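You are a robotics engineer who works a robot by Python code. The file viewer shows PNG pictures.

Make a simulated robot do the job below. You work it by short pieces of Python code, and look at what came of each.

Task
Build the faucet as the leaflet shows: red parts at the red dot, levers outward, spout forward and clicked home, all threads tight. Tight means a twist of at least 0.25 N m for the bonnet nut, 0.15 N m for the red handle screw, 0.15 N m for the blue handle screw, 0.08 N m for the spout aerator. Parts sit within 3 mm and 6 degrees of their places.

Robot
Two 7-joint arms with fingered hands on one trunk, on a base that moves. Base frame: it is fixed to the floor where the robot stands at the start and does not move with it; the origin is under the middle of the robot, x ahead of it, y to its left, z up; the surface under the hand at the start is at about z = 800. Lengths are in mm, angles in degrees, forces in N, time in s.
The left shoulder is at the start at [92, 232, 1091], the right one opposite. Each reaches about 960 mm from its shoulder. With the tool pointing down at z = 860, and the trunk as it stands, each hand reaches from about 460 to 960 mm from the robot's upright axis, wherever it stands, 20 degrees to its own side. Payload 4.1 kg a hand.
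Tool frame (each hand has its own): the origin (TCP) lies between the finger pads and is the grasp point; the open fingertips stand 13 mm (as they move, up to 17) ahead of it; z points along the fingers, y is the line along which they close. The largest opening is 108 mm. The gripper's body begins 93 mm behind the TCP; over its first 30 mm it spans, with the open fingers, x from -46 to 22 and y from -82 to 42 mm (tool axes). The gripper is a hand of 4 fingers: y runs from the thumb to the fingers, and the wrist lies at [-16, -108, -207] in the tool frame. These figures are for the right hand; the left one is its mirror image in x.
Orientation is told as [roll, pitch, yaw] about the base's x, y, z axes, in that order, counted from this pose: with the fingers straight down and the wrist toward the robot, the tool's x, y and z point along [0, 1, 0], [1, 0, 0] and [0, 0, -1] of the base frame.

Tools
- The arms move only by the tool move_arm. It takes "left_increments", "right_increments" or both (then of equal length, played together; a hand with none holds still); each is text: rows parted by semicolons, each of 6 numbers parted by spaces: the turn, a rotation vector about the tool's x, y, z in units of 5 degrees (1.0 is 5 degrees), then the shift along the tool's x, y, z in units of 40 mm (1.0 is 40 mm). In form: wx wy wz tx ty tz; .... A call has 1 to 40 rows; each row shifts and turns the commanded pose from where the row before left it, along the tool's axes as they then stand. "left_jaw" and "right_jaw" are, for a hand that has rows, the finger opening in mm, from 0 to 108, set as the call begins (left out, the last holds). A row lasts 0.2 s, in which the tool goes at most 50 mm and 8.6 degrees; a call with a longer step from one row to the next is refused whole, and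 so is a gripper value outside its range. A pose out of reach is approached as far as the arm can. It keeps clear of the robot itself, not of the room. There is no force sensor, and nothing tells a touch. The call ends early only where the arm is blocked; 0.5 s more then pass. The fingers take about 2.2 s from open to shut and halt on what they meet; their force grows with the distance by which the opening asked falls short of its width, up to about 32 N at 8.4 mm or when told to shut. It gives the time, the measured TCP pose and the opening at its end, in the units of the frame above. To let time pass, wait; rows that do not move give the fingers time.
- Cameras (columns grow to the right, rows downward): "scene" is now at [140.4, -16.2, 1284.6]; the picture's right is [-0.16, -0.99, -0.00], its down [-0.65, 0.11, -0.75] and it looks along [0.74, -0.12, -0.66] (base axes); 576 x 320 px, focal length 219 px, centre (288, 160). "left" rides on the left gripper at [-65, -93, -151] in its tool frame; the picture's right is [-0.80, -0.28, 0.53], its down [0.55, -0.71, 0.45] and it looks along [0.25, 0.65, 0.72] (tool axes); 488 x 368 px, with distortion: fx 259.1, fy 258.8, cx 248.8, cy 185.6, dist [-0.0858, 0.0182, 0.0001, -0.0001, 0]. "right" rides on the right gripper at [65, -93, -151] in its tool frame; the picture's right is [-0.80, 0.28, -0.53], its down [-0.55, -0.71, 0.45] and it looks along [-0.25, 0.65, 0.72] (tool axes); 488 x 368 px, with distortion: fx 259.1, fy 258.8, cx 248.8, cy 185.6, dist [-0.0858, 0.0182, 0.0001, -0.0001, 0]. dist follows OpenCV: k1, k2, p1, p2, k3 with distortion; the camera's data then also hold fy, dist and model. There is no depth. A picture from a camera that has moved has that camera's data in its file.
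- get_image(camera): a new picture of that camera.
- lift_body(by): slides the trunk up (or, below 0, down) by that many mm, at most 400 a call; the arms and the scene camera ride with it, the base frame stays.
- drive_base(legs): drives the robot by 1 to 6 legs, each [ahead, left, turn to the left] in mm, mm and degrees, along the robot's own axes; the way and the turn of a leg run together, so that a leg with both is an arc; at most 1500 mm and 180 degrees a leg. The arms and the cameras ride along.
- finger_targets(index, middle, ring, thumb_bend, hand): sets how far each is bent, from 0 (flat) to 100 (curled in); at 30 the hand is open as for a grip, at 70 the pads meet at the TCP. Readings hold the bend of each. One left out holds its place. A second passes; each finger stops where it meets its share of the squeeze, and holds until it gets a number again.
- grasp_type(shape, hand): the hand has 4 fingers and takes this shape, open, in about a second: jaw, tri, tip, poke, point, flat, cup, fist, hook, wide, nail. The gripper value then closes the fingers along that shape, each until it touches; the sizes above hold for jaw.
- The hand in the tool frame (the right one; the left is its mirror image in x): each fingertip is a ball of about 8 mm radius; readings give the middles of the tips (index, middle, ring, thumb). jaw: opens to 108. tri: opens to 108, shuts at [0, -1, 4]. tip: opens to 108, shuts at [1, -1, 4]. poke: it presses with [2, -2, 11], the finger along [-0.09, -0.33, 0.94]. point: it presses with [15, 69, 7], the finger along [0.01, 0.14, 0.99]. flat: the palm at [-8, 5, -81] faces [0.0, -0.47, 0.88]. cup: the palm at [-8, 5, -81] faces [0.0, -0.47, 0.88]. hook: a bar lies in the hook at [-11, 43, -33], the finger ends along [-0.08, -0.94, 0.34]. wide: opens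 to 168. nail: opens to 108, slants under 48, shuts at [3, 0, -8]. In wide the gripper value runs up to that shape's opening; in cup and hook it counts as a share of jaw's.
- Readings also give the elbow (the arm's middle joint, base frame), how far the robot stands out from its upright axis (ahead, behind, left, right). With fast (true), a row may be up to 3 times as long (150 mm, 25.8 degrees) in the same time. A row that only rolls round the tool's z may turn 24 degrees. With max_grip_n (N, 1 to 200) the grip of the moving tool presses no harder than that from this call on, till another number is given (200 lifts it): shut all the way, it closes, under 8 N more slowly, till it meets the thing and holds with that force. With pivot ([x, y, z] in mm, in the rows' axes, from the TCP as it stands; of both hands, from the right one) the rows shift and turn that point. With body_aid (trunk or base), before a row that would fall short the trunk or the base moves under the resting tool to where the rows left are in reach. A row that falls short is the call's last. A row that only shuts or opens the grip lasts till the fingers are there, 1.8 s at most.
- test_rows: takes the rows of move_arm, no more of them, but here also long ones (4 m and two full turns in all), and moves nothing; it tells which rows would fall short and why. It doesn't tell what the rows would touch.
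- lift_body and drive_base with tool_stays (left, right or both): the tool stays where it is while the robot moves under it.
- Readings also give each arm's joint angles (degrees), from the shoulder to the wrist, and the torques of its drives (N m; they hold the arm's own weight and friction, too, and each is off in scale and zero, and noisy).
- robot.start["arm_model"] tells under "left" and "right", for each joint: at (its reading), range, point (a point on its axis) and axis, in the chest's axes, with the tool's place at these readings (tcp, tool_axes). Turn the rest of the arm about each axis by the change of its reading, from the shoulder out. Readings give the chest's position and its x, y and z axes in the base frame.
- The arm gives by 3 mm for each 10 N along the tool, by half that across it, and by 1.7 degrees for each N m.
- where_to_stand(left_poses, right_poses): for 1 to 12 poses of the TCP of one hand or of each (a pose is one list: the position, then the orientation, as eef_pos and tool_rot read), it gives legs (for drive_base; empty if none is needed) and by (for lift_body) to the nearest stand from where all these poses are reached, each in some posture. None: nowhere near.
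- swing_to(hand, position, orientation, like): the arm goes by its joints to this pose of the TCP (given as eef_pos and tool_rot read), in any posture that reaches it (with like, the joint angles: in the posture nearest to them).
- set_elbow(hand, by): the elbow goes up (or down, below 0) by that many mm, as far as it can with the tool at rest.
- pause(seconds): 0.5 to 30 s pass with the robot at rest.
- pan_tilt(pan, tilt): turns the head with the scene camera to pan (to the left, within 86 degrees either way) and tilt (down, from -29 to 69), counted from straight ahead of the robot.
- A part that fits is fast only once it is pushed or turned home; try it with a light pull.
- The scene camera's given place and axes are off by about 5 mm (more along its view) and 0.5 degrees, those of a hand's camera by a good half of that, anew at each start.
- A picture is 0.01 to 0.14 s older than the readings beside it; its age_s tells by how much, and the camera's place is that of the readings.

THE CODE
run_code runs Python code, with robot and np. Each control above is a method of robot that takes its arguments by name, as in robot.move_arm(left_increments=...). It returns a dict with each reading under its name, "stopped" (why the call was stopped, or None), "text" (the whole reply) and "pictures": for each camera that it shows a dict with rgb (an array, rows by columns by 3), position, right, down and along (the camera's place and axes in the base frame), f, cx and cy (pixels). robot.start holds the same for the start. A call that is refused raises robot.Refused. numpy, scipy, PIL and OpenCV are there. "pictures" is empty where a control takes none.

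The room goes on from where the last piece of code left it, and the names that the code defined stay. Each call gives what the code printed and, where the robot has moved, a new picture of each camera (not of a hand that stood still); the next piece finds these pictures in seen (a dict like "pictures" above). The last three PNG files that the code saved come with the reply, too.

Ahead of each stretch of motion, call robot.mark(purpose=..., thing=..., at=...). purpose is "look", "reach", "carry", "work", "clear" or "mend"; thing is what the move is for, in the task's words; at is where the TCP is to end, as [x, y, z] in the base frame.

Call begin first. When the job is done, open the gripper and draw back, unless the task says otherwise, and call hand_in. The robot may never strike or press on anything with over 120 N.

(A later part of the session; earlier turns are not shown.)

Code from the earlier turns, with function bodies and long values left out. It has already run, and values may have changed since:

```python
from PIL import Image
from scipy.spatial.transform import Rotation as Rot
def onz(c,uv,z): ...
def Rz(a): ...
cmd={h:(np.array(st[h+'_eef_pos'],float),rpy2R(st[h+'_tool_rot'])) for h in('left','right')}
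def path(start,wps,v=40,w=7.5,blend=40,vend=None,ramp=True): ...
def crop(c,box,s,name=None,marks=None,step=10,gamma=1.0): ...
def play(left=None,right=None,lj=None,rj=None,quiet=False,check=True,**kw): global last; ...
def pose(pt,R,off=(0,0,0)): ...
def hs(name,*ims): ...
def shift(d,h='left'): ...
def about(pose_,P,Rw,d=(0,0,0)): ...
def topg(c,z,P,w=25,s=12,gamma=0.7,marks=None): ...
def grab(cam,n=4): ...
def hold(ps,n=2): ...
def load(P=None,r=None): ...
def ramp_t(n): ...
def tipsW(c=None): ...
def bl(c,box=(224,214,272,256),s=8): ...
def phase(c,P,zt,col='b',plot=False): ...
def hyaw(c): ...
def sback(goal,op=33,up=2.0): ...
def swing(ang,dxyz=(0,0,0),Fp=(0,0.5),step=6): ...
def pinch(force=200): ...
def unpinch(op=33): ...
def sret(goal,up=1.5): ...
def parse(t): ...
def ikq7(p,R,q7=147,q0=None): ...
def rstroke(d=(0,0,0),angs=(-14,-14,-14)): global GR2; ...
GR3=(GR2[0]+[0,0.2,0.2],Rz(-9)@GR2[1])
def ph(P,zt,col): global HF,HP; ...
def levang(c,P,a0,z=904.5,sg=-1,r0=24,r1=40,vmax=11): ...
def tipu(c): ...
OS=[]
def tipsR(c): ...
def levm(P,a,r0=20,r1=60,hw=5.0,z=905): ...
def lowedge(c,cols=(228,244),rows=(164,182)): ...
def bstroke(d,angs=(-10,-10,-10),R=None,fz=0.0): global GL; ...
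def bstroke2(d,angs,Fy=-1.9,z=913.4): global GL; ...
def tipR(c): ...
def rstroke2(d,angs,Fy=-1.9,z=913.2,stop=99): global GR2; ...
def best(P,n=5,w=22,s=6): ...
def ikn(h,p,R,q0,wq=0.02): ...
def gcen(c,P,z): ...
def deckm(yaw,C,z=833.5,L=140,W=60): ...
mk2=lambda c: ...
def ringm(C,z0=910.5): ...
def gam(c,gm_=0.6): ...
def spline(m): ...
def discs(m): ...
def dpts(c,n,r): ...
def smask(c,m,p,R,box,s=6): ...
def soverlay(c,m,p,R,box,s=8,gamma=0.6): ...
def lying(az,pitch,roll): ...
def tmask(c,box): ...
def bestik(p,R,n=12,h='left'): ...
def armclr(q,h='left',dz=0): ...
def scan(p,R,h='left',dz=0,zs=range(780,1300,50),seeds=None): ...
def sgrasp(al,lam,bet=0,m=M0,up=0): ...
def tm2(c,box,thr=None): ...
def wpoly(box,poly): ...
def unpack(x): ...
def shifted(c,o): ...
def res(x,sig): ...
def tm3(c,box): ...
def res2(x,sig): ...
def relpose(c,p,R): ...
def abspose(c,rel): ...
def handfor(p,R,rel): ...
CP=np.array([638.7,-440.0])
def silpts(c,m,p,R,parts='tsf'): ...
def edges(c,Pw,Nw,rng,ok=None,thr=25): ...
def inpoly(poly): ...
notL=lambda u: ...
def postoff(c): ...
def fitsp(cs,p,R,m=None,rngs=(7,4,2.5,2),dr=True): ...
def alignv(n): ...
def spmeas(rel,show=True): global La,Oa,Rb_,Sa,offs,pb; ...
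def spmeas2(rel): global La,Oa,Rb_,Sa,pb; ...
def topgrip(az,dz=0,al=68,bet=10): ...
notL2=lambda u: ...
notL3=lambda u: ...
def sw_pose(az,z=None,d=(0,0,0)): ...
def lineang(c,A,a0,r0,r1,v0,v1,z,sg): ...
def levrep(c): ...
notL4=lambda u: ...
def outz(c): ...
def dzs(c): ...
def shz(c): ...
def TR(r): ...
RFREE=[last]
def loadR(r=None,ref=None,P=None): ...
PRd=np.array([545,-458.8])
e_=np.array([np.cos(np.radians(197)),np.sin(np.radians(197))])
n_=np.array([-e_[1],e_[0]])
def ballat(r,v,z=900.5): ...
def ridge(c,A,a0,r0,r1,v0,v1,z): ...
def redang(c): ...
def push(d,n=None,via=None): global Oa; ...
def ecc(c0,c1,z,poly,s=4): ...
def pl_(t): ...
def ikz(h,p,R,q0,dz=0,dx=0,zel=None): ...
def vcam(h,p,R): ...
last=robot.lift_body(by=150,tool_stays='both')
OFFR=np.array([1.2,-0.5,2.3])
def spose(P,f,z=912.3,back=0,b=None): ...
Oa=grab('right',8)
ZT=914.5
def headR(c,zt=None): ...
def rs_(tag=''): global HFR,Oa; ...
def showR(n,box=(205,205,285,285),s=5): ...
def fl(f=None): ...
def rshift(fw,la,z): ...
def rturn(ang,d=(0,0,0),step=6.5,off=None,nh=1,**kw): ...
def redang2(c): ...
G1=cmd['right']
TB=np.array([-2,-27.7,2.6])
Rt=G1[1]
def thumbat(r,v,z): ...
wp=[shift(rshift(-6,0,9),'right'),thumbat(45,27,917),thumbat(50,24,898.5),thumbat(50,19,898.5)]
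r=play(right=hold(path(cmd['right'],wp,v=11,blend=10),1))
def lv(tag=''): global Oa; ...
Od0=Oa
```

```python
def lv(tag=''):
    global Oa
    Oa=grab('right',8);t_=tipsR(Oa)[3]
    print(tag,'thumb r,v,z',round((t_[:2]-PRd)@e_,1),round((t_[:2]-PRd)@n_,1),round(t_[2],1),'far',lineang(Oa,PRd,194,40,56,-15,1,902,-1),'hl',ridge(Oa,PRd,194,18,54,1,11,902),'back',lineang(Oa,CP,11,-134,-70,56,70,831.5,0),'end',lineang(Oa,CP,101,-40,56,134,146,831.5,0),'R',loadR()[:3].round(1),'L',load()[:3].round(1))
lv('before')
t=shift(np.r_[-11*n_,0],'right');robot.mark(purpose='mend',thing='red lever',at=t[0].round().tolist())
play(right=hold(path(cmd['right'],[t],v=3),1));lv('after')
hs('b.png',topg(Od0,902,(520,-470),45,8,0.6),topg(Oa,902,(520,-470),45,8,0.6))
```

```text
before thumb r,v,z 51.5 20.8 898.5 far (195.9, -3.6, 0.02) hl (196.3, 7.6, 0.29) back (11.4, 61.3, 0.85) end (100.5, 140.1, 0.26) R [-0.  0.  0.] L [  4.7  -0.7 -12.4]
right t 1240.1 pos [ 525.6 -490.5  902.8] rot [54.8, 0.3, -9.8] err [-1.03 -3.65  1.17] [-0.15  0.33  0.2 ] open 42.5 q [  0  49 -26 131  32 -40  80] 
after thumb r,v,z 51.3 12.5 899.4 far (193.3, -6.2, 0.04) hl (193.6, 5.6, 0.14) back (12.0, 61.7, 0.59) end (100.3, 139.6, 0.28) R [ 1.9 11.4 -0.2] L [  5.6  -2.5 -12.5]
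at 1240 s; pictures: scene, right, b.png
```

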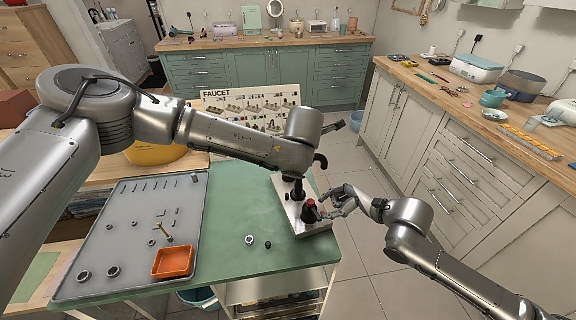

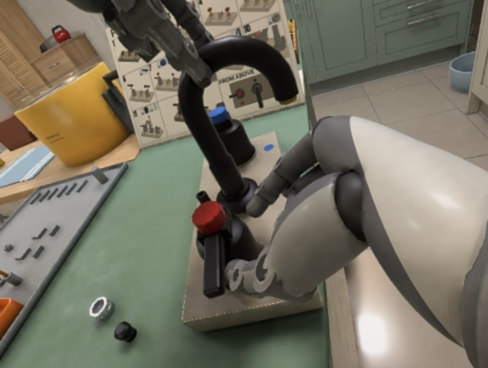

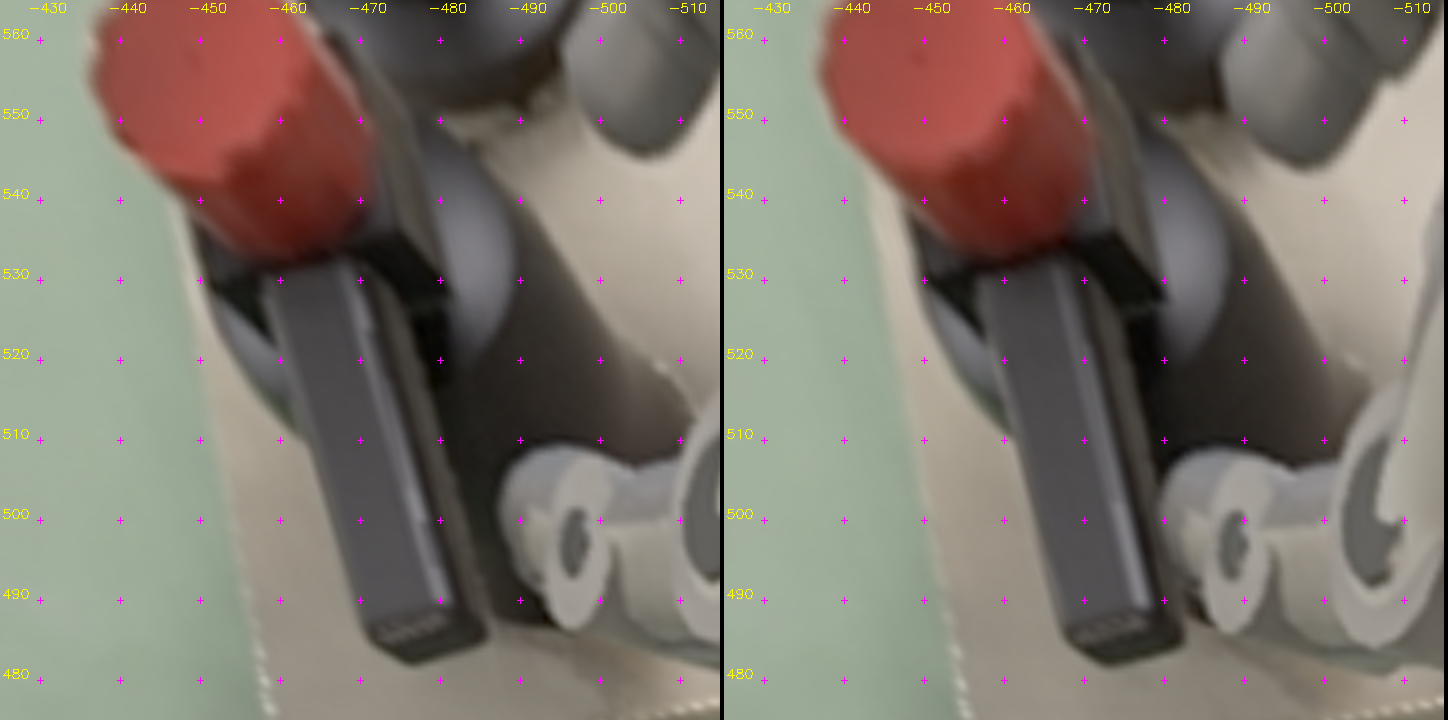

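```python
Od1=Oa
t=shift(np.r_[-2.2*n_,0],'right');robot.mark(purpose='mend',thing='red lever',at=t[0].round().tolist())
play(right=hold(path(cmd['right'],[t],v=3),2));lv('after')
hs('b.png',topg(Od1,902,(520,-470),45,8,0.6),topg(Oa,902,(520,-470),45,8,0.6))
```

```text
right t 1241.6 pos [ 525.5 -489.   903.9] rot [54.9, 0.3, -9.9] err [-0.49 -4.26  2.27] [-0.05  0.31  0.1 ] open 41.8 q [  1  48 -26 131  32 -40  80] 
after thumb r,v,z 50.2 11.1 901.5 far (191.0, -9.4, 0.07) hl (192.3, 2.8, 0.29) back (11.1, 63.0, 0.86) end (100.4, 138.7, 0.28) R [-0.1 12.2 -1.9] L [  5.5  -2.  -12.5]
at 1242 s; pictures: scene, b.png
```

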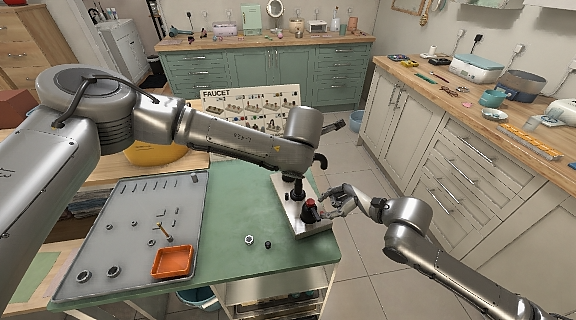

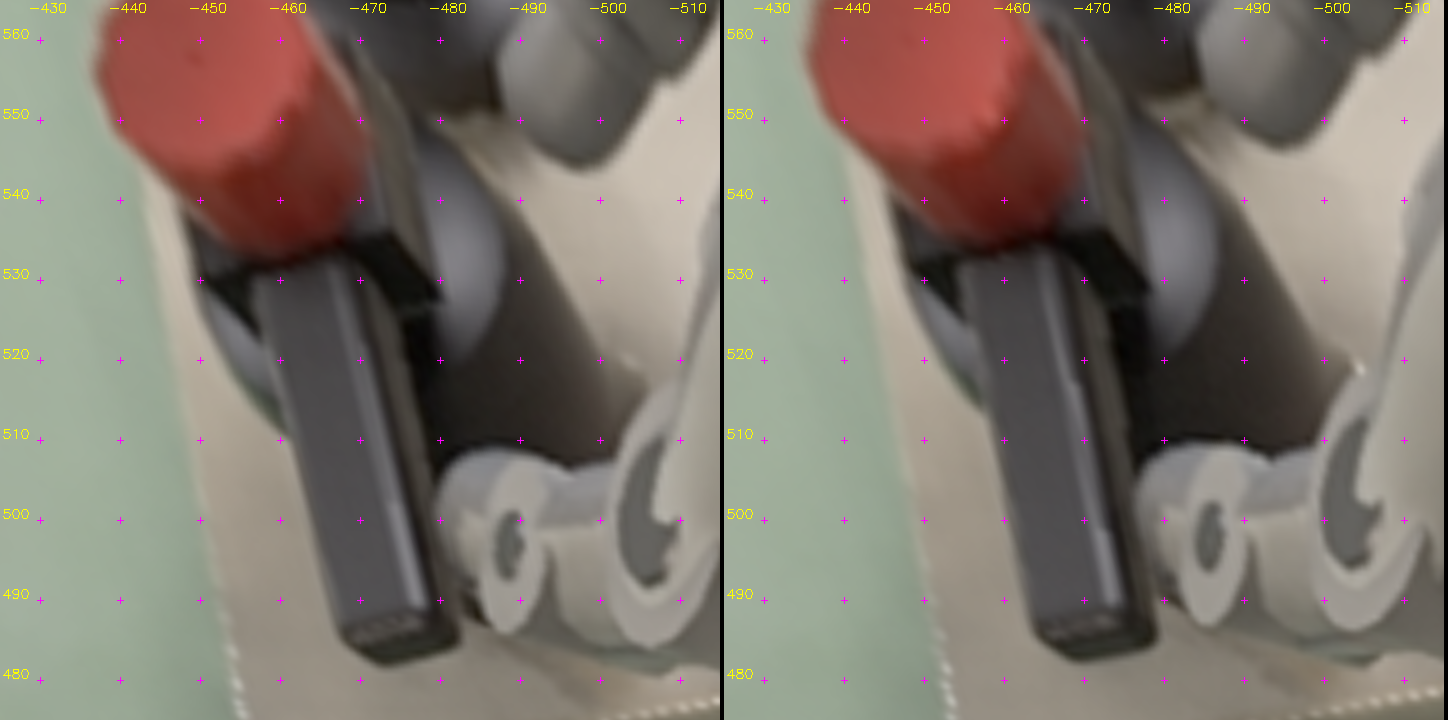

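```python
Od2=Oa
wp=[shift(np.r_[12*n_,0],'right'),thumbat(45,25,917)]
robot.mark(purpose='mend',thing='red handle screw',at=wp[-1][0].round().tolist())
r=play(right=hold(path(cmd['right'],wp,v=8,blend=6),1));RFREE.append(r);lv('free');print(headR(Oa))
hs('b.png',topg(Od2,902,(520,-470),45,8,0.6),topg(Oa,902,(520,-470),45,8,0.6))
```

```text
right t 1243.7 pos [ 536.2 -500.7  921.5] rot [55.1, 0.3, -10.1] err [-0.18  0.94  1.37] [ 0.15  0.28 -0.1 ] open 42.7 q [  2  51 -24 131  35 -40  81] 
free thumb r,v,z 45.2 26.3 919.0 far (192.2, -7.2, 0.1) hl (193.3, 4.8, 0.34) back (11.0, 62.3, 0.56) end (100.1, 138.2, 0.23) R [-0.  0.  0.] L [  5.   -0.9 -12.3]
(6.9, 0.113, array([ 546.9, -459.6]), 12.2, 158)
at 1244 s; pictures: scene, right, b.png
```

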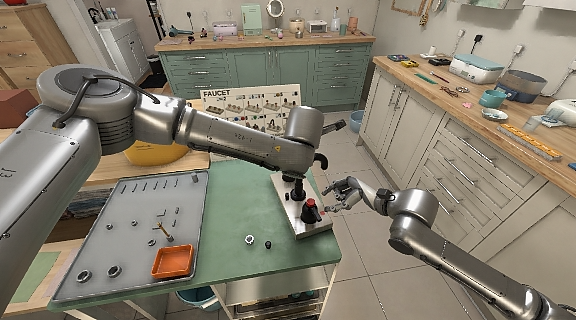

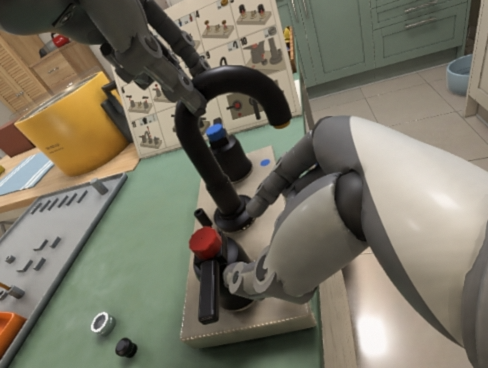

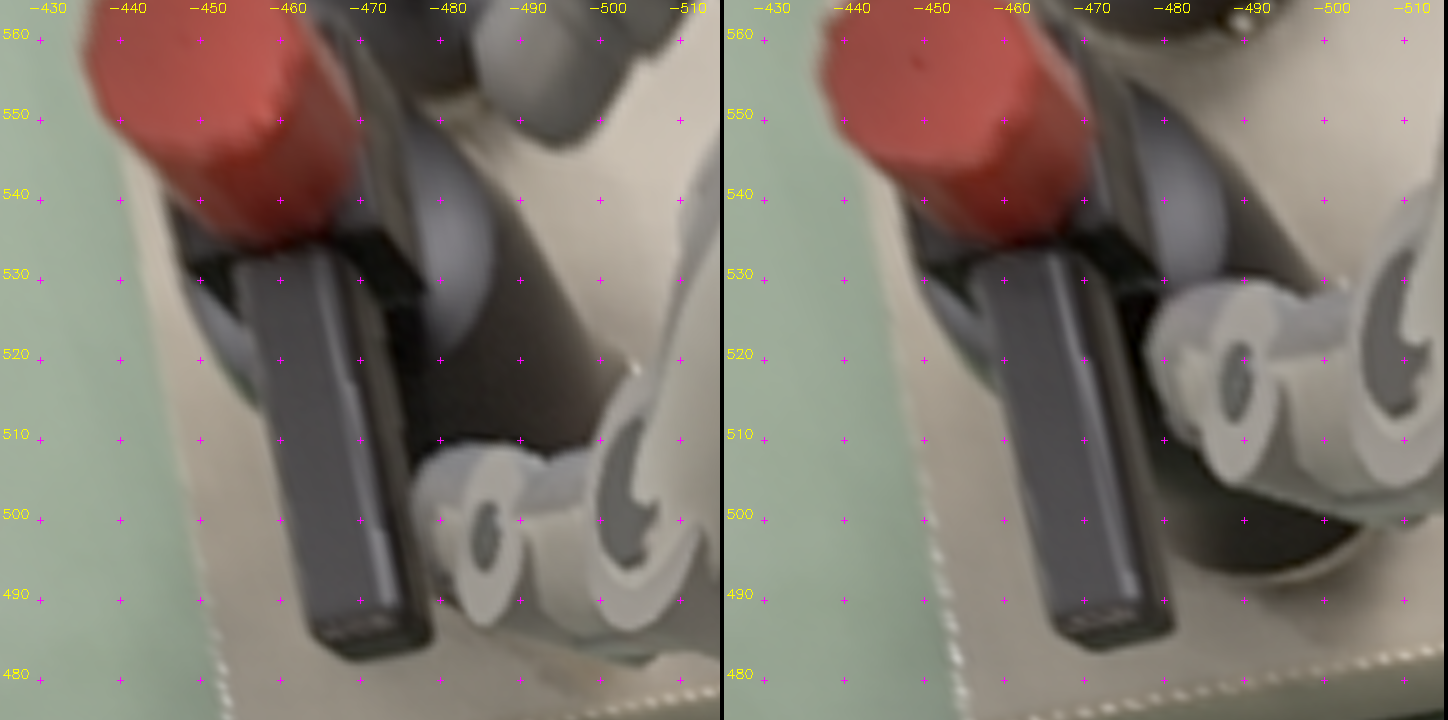

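```python
Od3=Oa
robot.mark(purpose='work',thing='red handle screw',at=G1[0].round().tolist())
wp=[(G1[0]+rshift(-4,0,9),G1[1]),(G1[0]+[0,0.5,0.5],G1[1])]
r=play(right=hold(path(cmd['right'],wp,v=10,blend=8),1));RFREE.append(r);rs_('open');showR(1,(180,180,320,310),6)
```

```text
right t 1245.8 pos [ 543.7 -459.3  914.2] rot [55.1, 0.3, -10.1] err [-1.85 -0.61  2.56] [ 0.15  0.28 -0.1 ] open 42.7 q [  6  45 -28 130  28 -44  84] 
open phi -100.3 phase (6.6, 0.112, array([ 546.3, -458.3])) in hand 16.9 head-balls fwd,lat [-1.3  0.6] ball z [912.4 911.1] meas z 914.2 open 42.7 R [-0.  0.  0.  0.  0.  0.] L [  4.9  -0.6 -11.6]
at 1246 s; pictures: scene, right, a.png
```

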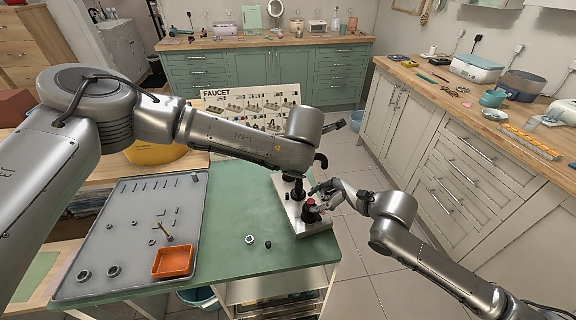

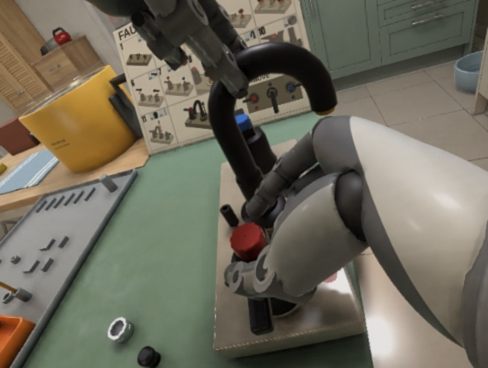

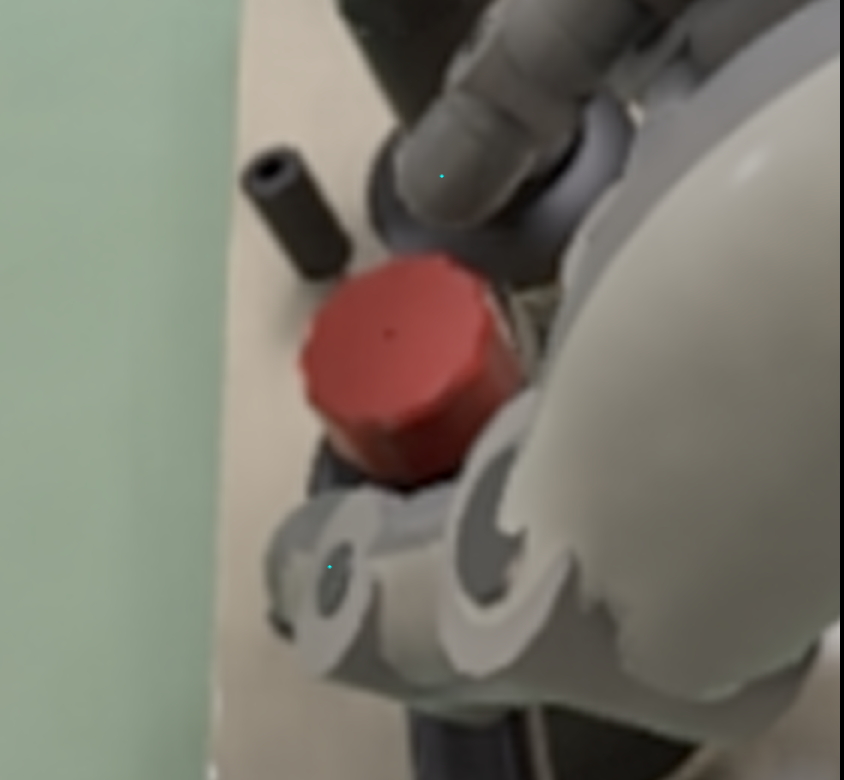

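```python
def rstroke3(angs,d0=(0,0,0)):
    global GR3
    play(right=hold([shift(d0,'right')],1),rj=0,max_grip_n=200,quiet=True);GR3=cmd['right'];rs_('grip')
    for a in angs:
        z=(tipsR(Oa)[[0,3],2].mean()+last['right_eef_pos'][2]-3)/2
        rturn(a,rshift(np.clip(0.4*(HFR[0]+2.0),-.6,.6),np.clip(0.3*(HFR[1]-0.5),-.5,.5),np.clip(0.5*(910-z),-.7,.7)));rs_(str(a));print('      ',np.array(last['right_fingertips'])[[0,3]].tolist())
        if np.hypot(*loadR()[:2])>11 or last['right_opening']<11: break
    showR(len(angs)+1,(205,205,285,285),4)
robot.mark(purpose='work',thing='red handle screw',at=cmd['right'][0].round().tolist())
rstroke3([-13,-13,-13],rshift(0.3,0,-1.3))
```

```text
grip phi -100.3 phase (7.5, 0.205, array([ 546.3, -458.4])) in hand 17.8 head-balls fwd,lat [-3.4  1.1] ball z [911.7 911.2] meas z 913.7 open 22.3 R [ 2.  -1.1 -1.7  0.   0.   0.1] L [  4.1  -0.8 -11.7]
-13 phi -112.8 phase (2.4, 0.178, array([ 545.3, -459.5])) in hand 25.2 head-balls fwd,lat [-3.4  1. ] ball z [910.6 910.5] meas z 912.1 open 15.6 R [ 2.9 -3.   0.5  0.2  0.1  0.2] L [  4.1  -0.2 -11.1]
       [[1.2, 17.1, 5.0], [-0.3, -16.4, 3.4]]
-13 phi -125.6 phase (21.9, 0.148, array([ 544. , -458.5])) in hand 27.5 head-balls fwd,lat [-2.5  1.2] ball z [910.4 910.9] meas z 912.1 open 16.0 R [ 3.1 -6.5 -0.1  0.4  0.2  0.4] L [  3.6   0.4 -11.1]
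       [[1.2, 17.1, 5.0], [-0.2, -17.4, 2.5]]
-13 phi -138.6 phase (17.7, 0.069, array([ 544.8, -458.1])) in hand 6.3 head-balls fwd,lat [-4.5  1.8] ball z [910.7 912.1] meas z 912.8 open 15.9 R [ -4.5 -10.5  -2.2   0.4   0.    0.4] L [  5.4   0.7 -12.5]
       [[1.2, 17.1, 5.0], [0.6, -15.9, 2.0]]
at 1250 s; pictures: scene, right, a.png
```

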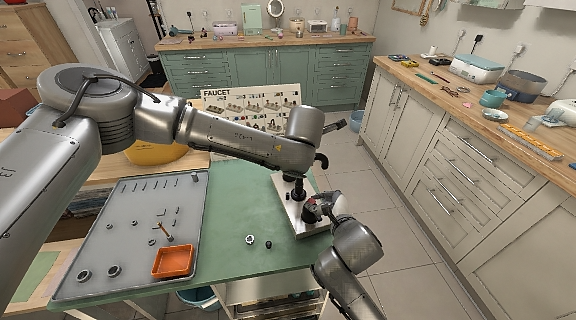

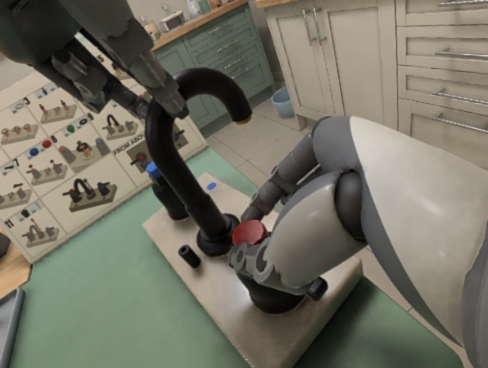

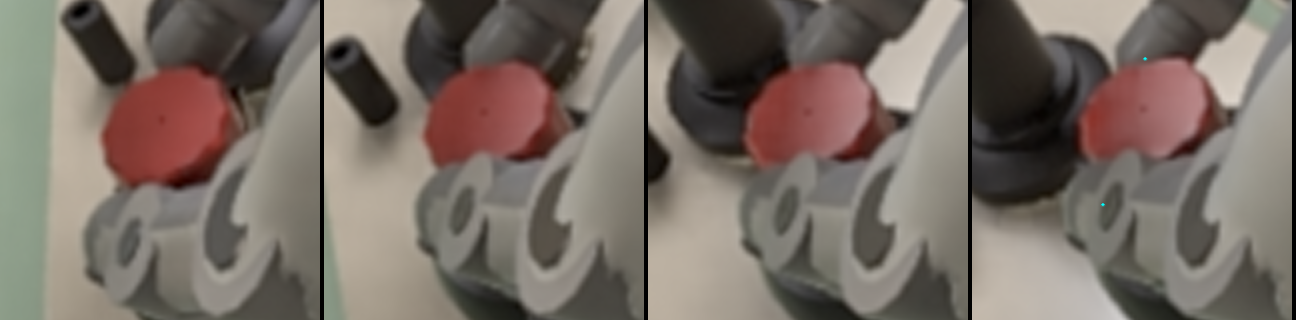

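```python
def rback(goal,op=38,up=1.5):
    play(right=hold([cmd['right']],1),rj=op,quiet=True)
    s=cmd['right'];rv=Rot.from_matrix(goal[1]@s[1].T).as_rotvec();ang=np.degrees(np.linalg.norm(rv))
    Ws=s[0]+s[1]@OFFR;Wg=goal[0]+goal[1]@OFFR
    ps=[pose(Ws+(Wg-Ws)*k+[0,0,up*np.sin(np.pi*k)],Rot.from_rotvec(rv*k).as_matrix()@s[1],OFFR) for k in ramp_t(int(np.ceil(ang/8))+1)]
    r=play(right=hold(ps,1),quiet=True);RFREE.append(r)
robot.mark(purpose='work',thing='red handle screw',at=GR3[0].round().tolist())
rback((GR3[0]+Rz(-10)@[0,-0.8,0],GR3[1]));rs_('open')
print(lineang(Oa,PRd,194,42,56,-15,1,902,-1),lineang(Oa,CP,101,-40,56,134,146,831.5,0))
hs('b.png',topg(Oa,902,(520,-470),45,8,0.6),crop(Oa,(190,190,310,310),6,step=0,gamma=0.7))
```

```text
open phi -100.4 phase (20.0, 0.133, array([ 544.9, -458.3])) in hand 0.4 head-balls fwd,lat [-1.   1.2] ball z [911.8 910. ] meas z 912.8 open 39.6 R [-0.  0.  0.  0.  0.  0.] L [  4.2  -0.2 -11.7]
(193.4, -8.5, 0.04) (99.7, 139.8, 0.38)
at 1254 s; pictures: scene, right, b.png
```

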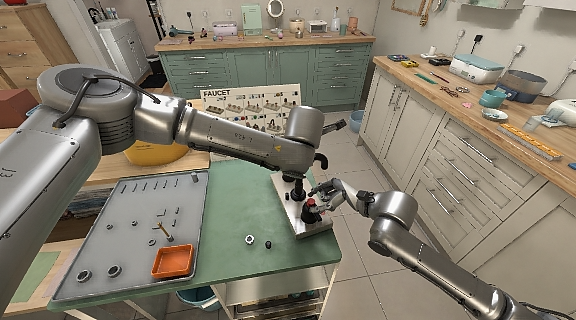

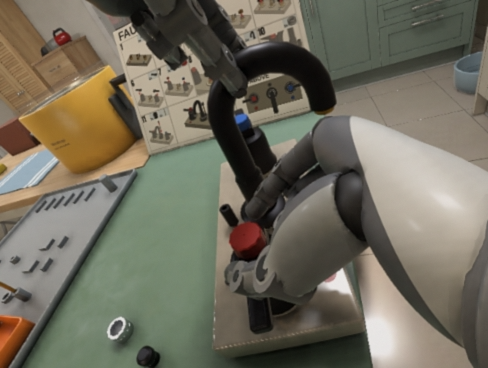

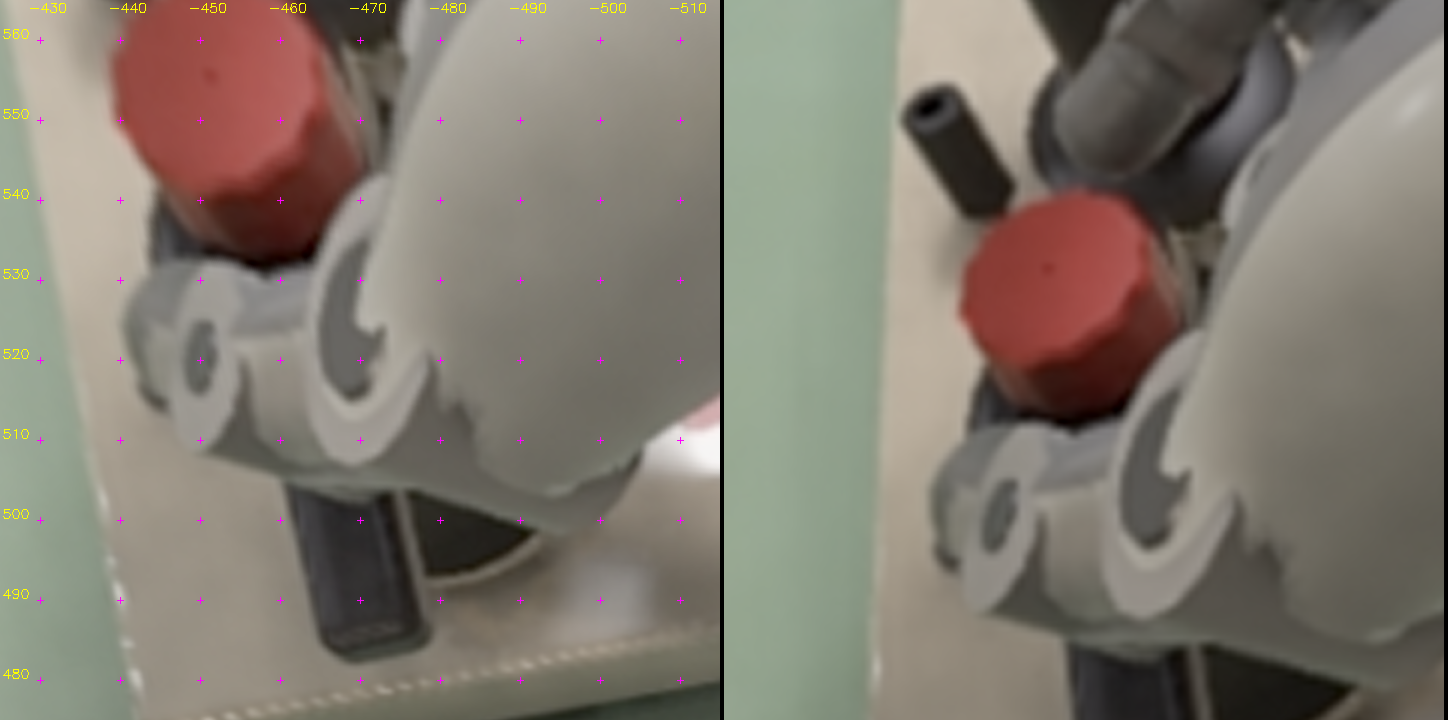

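```python
robot.mark(purpose='work',thing='red handle screw',at=cmd['right'][0].round().tolist())
rstroke3([-13,-13,-13],rshift(-0.4,0,-1.0))
```

```text
grip phi -100.2 phase (19.9, 0.137, array([ 546.1, -459.4])) in hand 0.1 head-balls fwd,lat [-0.8  0.9] ball z [911.2 910.5] meas z 913.7 open 20.9 R [ 1.4  2.6 -1.8  0.1 -0.   0.3] L [  2.5   0.4 -10.6]
-13 phi -112.6 phase (21.7, 0.051, array([ 545.8, -458.7])) in hand 14.3 head-balls fwd,lat [-0.8  0.4] ball z [911.8 912.2] meas z 913.0 open 17.5 R [ 5.5  3.7 -3.1  0.1 -0.1 -0.2] L [  3.8  -0.7 -11.7]
       [[0.9, 17.1, 4.1], [0.2, -16.1, 2.6]]
-13 phi -125.3 phase (16.3, 0.145, array([ 545.7, -457.9])) in hand 21.6 head-balls fwd,lat [-0.5  0.8] ball z [911.8 912.2] meas z 911.6 open 17.5 R [ 6.4 -0.7 -1.9  0.4  0.2  0.3] L [ 1.8  1.1 -9.8]
       [[0.9, 17.1, 4.1], [0.2, -16.1, 2.6]]
-13 phi -138.1 phase (8.8, 0.213, array([ 544.6, -458.6])) in hand 26.9 head-balls fwd,lat [-2.   0.5] ball z [910.7 911.8] meas z 913.6 open 17.3 R [ 9.1 -1.8 -2.3  0.5  0.1  0.3] L [  2.8   0.3 -10.3]
       [[0.9, 16.8, 5.3], [0.2, -16.1, 2.6]]
at 1258 s; pictures: scene, right, a.png
```

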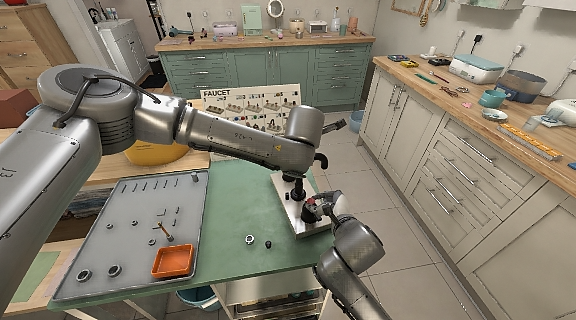

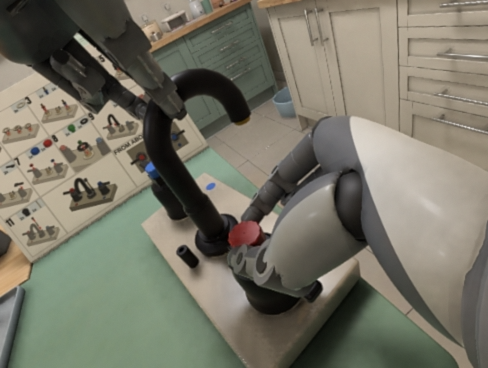

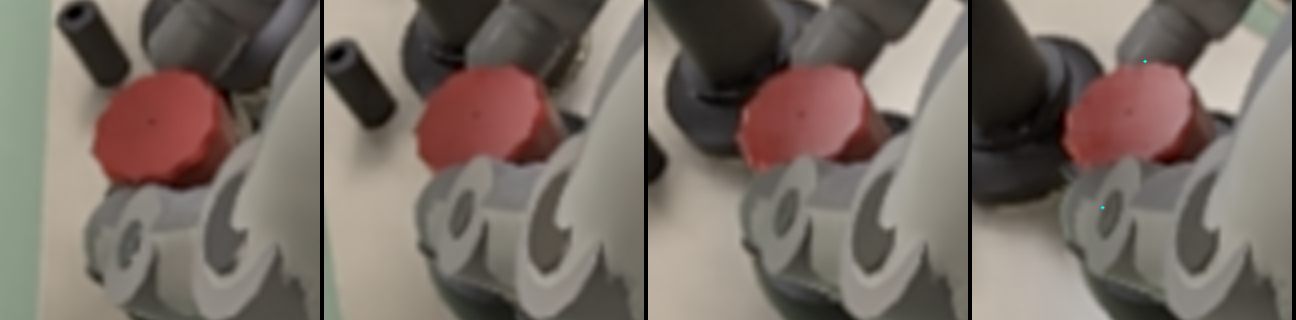

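```python
robot.mark(purpose='work',thing='red handle screw',at=GR3[0].round().tolist())
rback((GR3[0]+Rz(-10)@[0,0.8,0],GR3[1]));rs_('open')
print(lineang(Oa,PRd,194,42,56,-15,1,902,-1),lineang(Oa,CP,101,-40,56,134,146,831.5,0))
hs('b.png',topg(Oa,902,(520,-470),45,8,0.6),crop(Oa,(190,190,310,310),6,step=0,gamma=0.7))
```

```text
open phi -100.4 phase (10.2, 0.126, array([ 546.1, -458.9])) in hand 20.6 head-balls fwd,lat [-3.8 -0. ] ball z [910.6 908.3] meas z 911.6 open 37.2 R [-0.  0.  0.  0.  0.  0.] L [  4.3   0.2 -11.1]
(192.5, -7.3, 0.04) (99.9, 138.9, 0.34)
at 1262 s; pictures: scene, right, b.png
```

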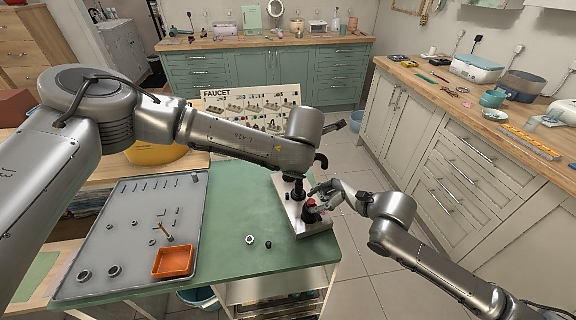

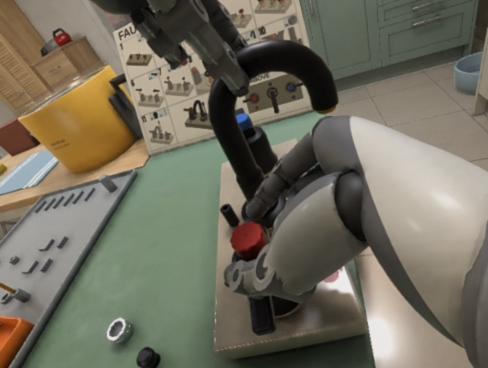

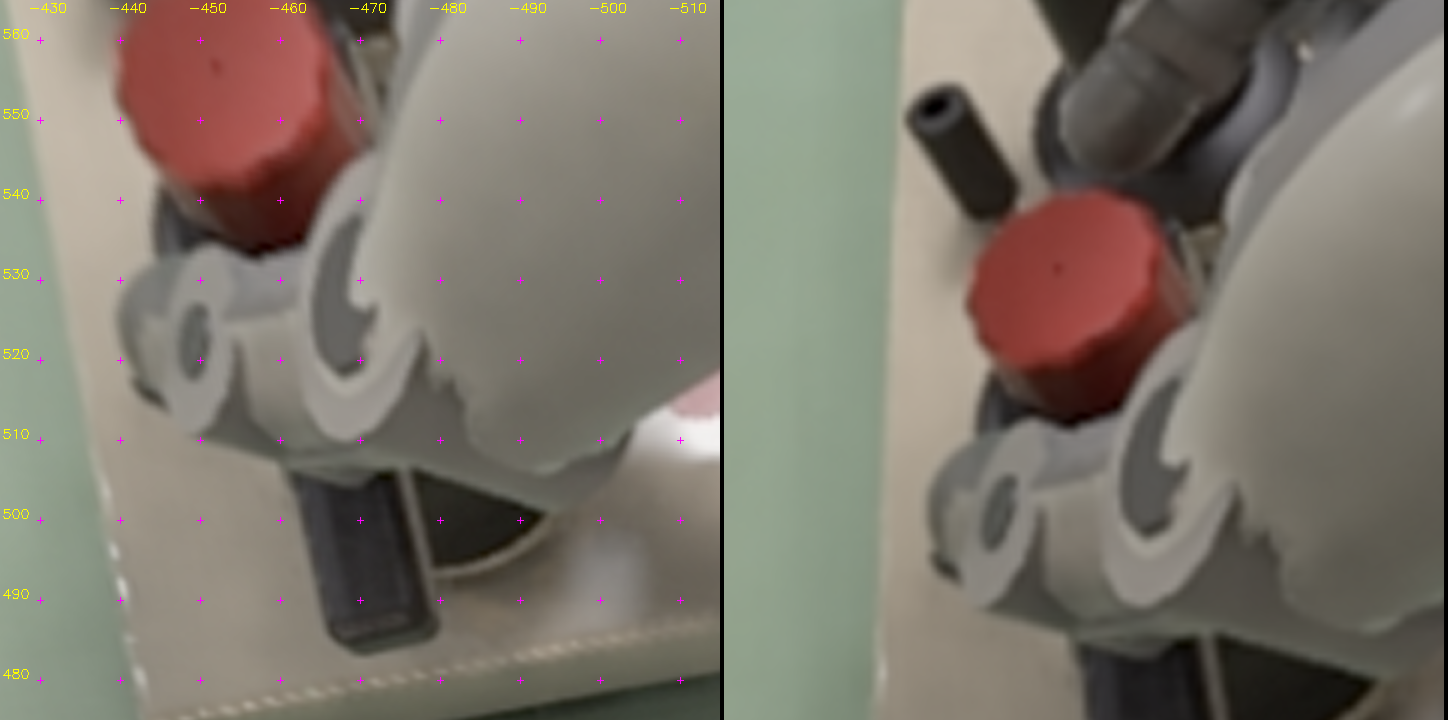

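```python
robot.mark(purpose='work',thing='red handle screw',at=cmd['right'][0].round().tolist())
rstroke3([-13,-13,-13],rshift(-1.0,-0.3,0.3))
```

```text
grip phi -100.3 phase (11.0, 0.178, array([ 546.5, -458.7])) in hand 21.3 head-balls fwd,lat [-2.9  3.4] ball z [910.9 910.5] meas z 912.4 open 21.9 R [ 2.1  0.6 -1.3  0.   0.   0.4] L [  3.2   0.1 -10.9]
-13 phi -112.3 phase (9.8, 0.141, array([ 544.4, -460.1])) in hand 2.1 head-balls fwd,lat [-4.2  1.3] ball z [911.5 910.5] meas z 912.2 open 16.8 R [ 2.2 -5.2  1.6  0.2  0.1  0.2] L [  3.5   0.2 -11.2]
       [[2.2, 17.2, 4.5], [-0.4, -16.6, 2.9]]
-13 phi -125.0 phase (10.8, 0.168, array([ 544.1, -458.2])) in hand 15.8 head-balls fwd,lat [-6.3  1.2] ball z [910.6 910.8] meas z 913.6 open 16.1 R [ 0.3 -8.3  3.4  0.4  0.2  0.3] L [  4.2   1.4 -10.7]
       [[1.9, 17.4, 5.1], [0.3, -14.8, 2.9]]
-13 phi -138.1 phase (7.2, 0.15, array([ 546.8, -458.3])) in hand 25.3 head-balls fwd,lat [-7.3  2.9] ball z [912.5 911.9] meas z 911.9 open 15.6 R [ -9.3 -15.5   3.2   0.5   0.1   0.5] L [  6.    2.7 -12.5]
       [[2.3, 15.7, 3.3], [0.2, -14.2, 1.8]]
at 1266 s; pictures: scene, right, a.png
```

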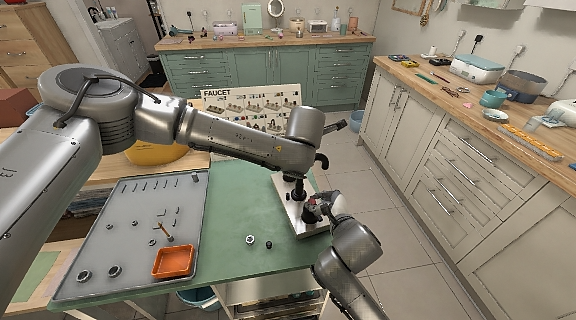

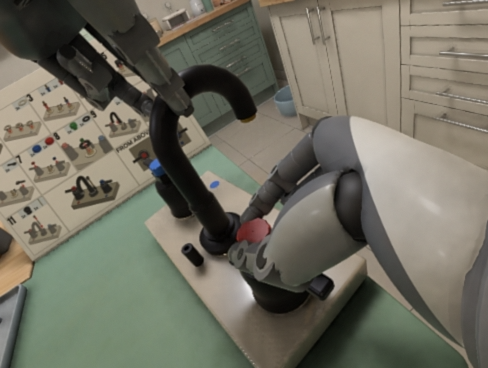

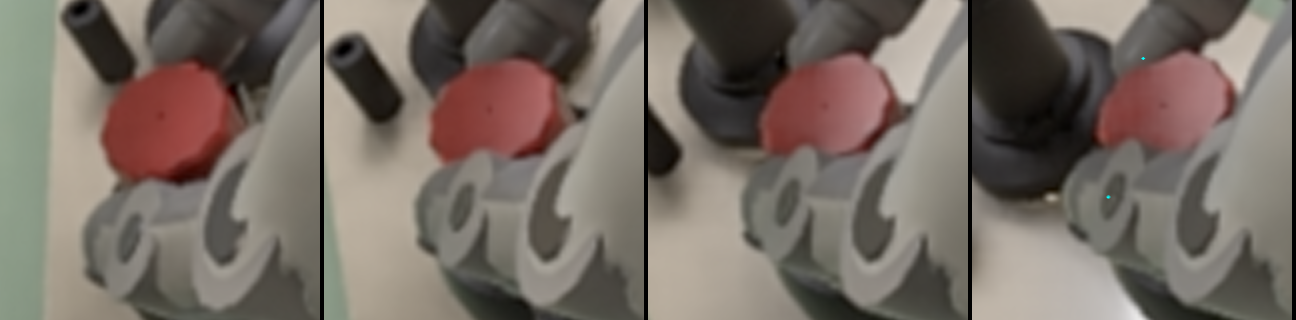

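```python
robot.mark(purpose='work',thing='red handle screw',at=GR3[0].round().tolist())
rback((GR3[0]+Rz(-10)@[0,-1.0,0],GR3[1]),op=41);rs_('open')
print(lineang(Oa,PRd,194,42,56,-15,1,902,-1),lineang(Oa,CP,101,-40,56,134,146,831.5,0))
hs('b.png',topg(Oa,902,(520,-470),45,8,0.6),crop(Oa,(190,190,310,310),6,step=0,gamma=0.7))
```

```text
open phi -100.5 phase (10.9, 0.124, array([ 545.8, -459.2])) in hand 21.4 head-balls fwd,lat [-1.9  1.8] ball z [909.4 909.1] meas z 911.3 open 42.2 R [-0.  0.  0.  0.  0.  0.] L [  4.8  -0.  -11.9]
(193.5, -6.8, 0.09) (99.9, 139.1, 0.31)
at 1270 s; pictures: scene, right, b.png
```

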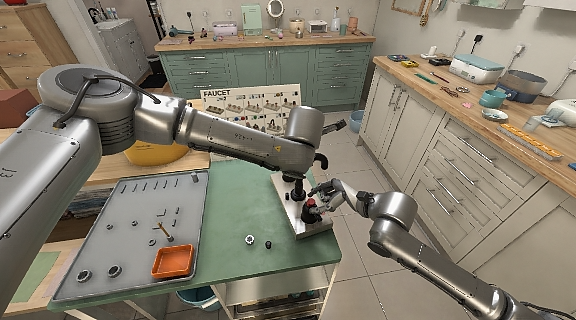

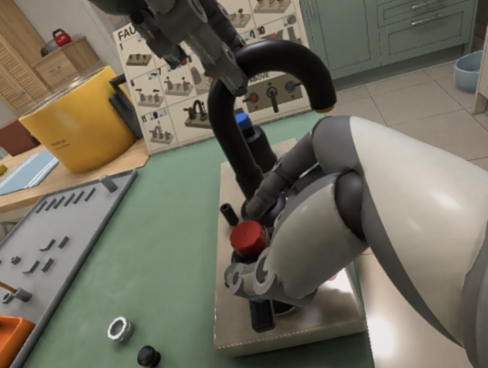

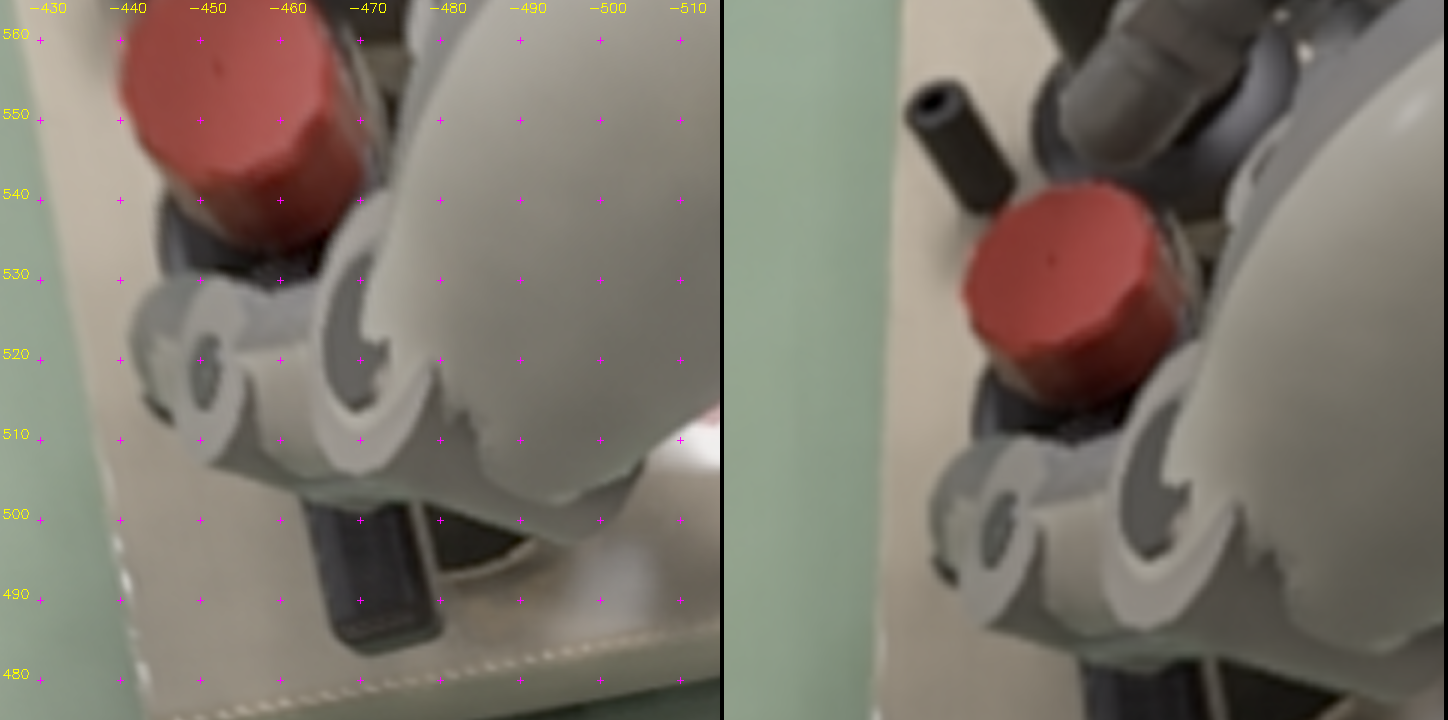

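```python
robot.mark(purpose='work',thing='red handle screw',at=cmd['right'][0].round().tolist())
def rstroke3(angs,d0=(0,0,0),fw=-1.0):
    global GR3
    play(right=hold([shift(d0,'right')],2),rj=0,max_grip_n=200,quiet=True);GR3=cmd['right'];rs_('grip')
    for a in angs:
        z=(tipsR(Oa)[[0,3],2].mean()+last['right_eef_pos'][2]-3)/2
        rturn(a,rshift(np.clip(0.6*(HFR[0]-fw),-1,.6),np.clip(0.3*(HFR[1]-0.5),-.5,.5),np.clip(0.5*(910-z),-.7,.7)));rs_(str(a));print('      ',np.array(last['right_fingertips'])[[0,3]].tolist())
        if np.hypot(*loadR()[:2])>14 or last['right_opening']<11: break
    showR(len(angs)+1,(205,205,285,285),4)
rstroke3([-13,-13,-13],rshift(-1.2,0.6,0.3))
```

```text
grip phi -100.2 phase (11.9, 0.165, array([ 546.1, -460. ])) in hand 22.1 head-balls fwd,lat [0.2 1. ] ball z [911.4 911.6] meas z 913.8 open 19.2 R [ 2.7  3.8 -3.6  0.1 -0.1 -0. ] L [  3.6  -0.1 -11.3]
-13 phi -112.4 phase (10.2, 0.207, array([ 544.7, -458.7])) in hand 2.6 head-balls fwd,lat [2.1 0.9] ball z [911.6 911.2] meas z 913.2 open 16.2 R [ 5.9  3.9 -0.9  0.3 -0.   0.1] L [  3.3  -0.5 -10.1]
       [[1.0, 15.3, 3.9], [-0.5, -17.6, 3.0]]
-13 phi -125.0 phase (6.7, 0.186, array([ 544.3, -458.3])) in hand 11.7 head-balls fwd,lat [ 2.6 -0.2] ball z [911.1 911.6] meas z 912.0 open 16.7 R [13.2  5.7  0.2  0.3  0.1 -0.3] L [  2.   -0.4 -10. ]
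       [[1.6, 17.2, 4.8], [0.0, -16.9, 2.0]]
at 1273 s; pictures: scene, right, a.png
```

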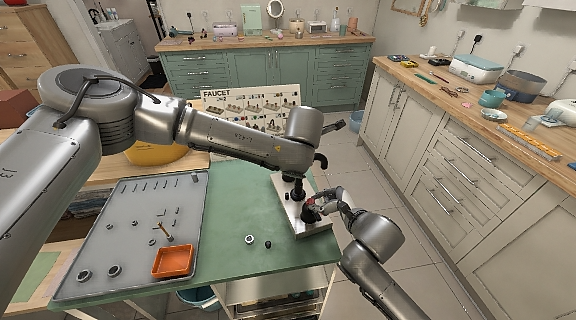

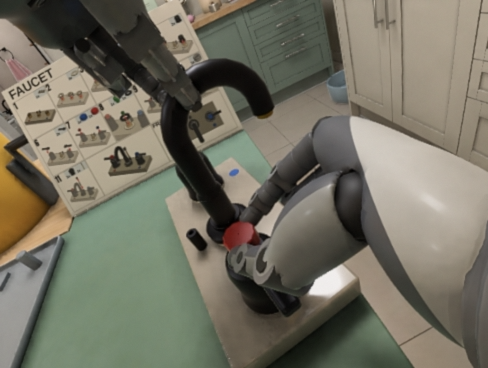

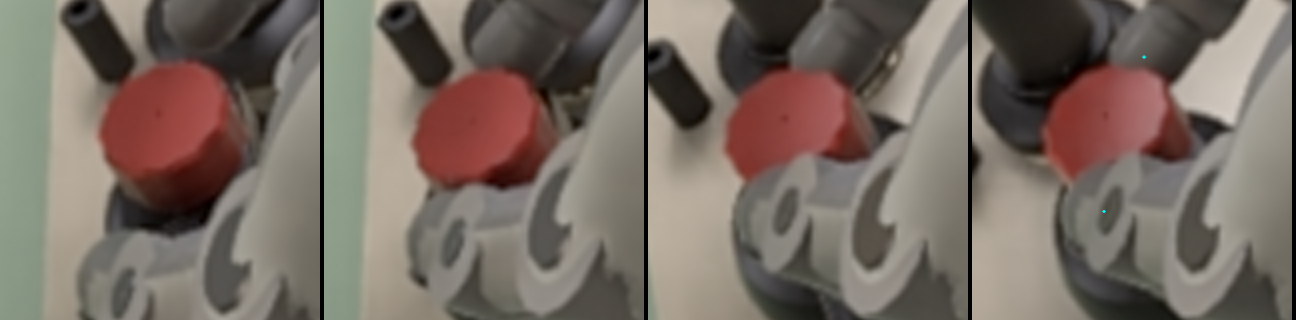

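```python
rturn(-13,rshift(1.2,0,-0.3));rs_('-13');print(np.array(last['right_fingertips'])[[0,3]].tolist());showR(3,(205,205,285,285),5)
```

```text
-13 phi -138.2 phase (6.9, 0.184, array([ 545.2, -458.8])) in hand 25.1 head-balls fwd,lat [-1.4  0.1] ball z [911.5 911.8] meas z 911.6 open 16.3 R [10.3 -2.  -1.4  0.5  0.1  0.3] L [  3.    0.2 -10.7]
[[1.6, 17.2, 4.8], [0.0, -16.9, 2.0]]
at 1274 s; pictures: scene, right, a.png
```

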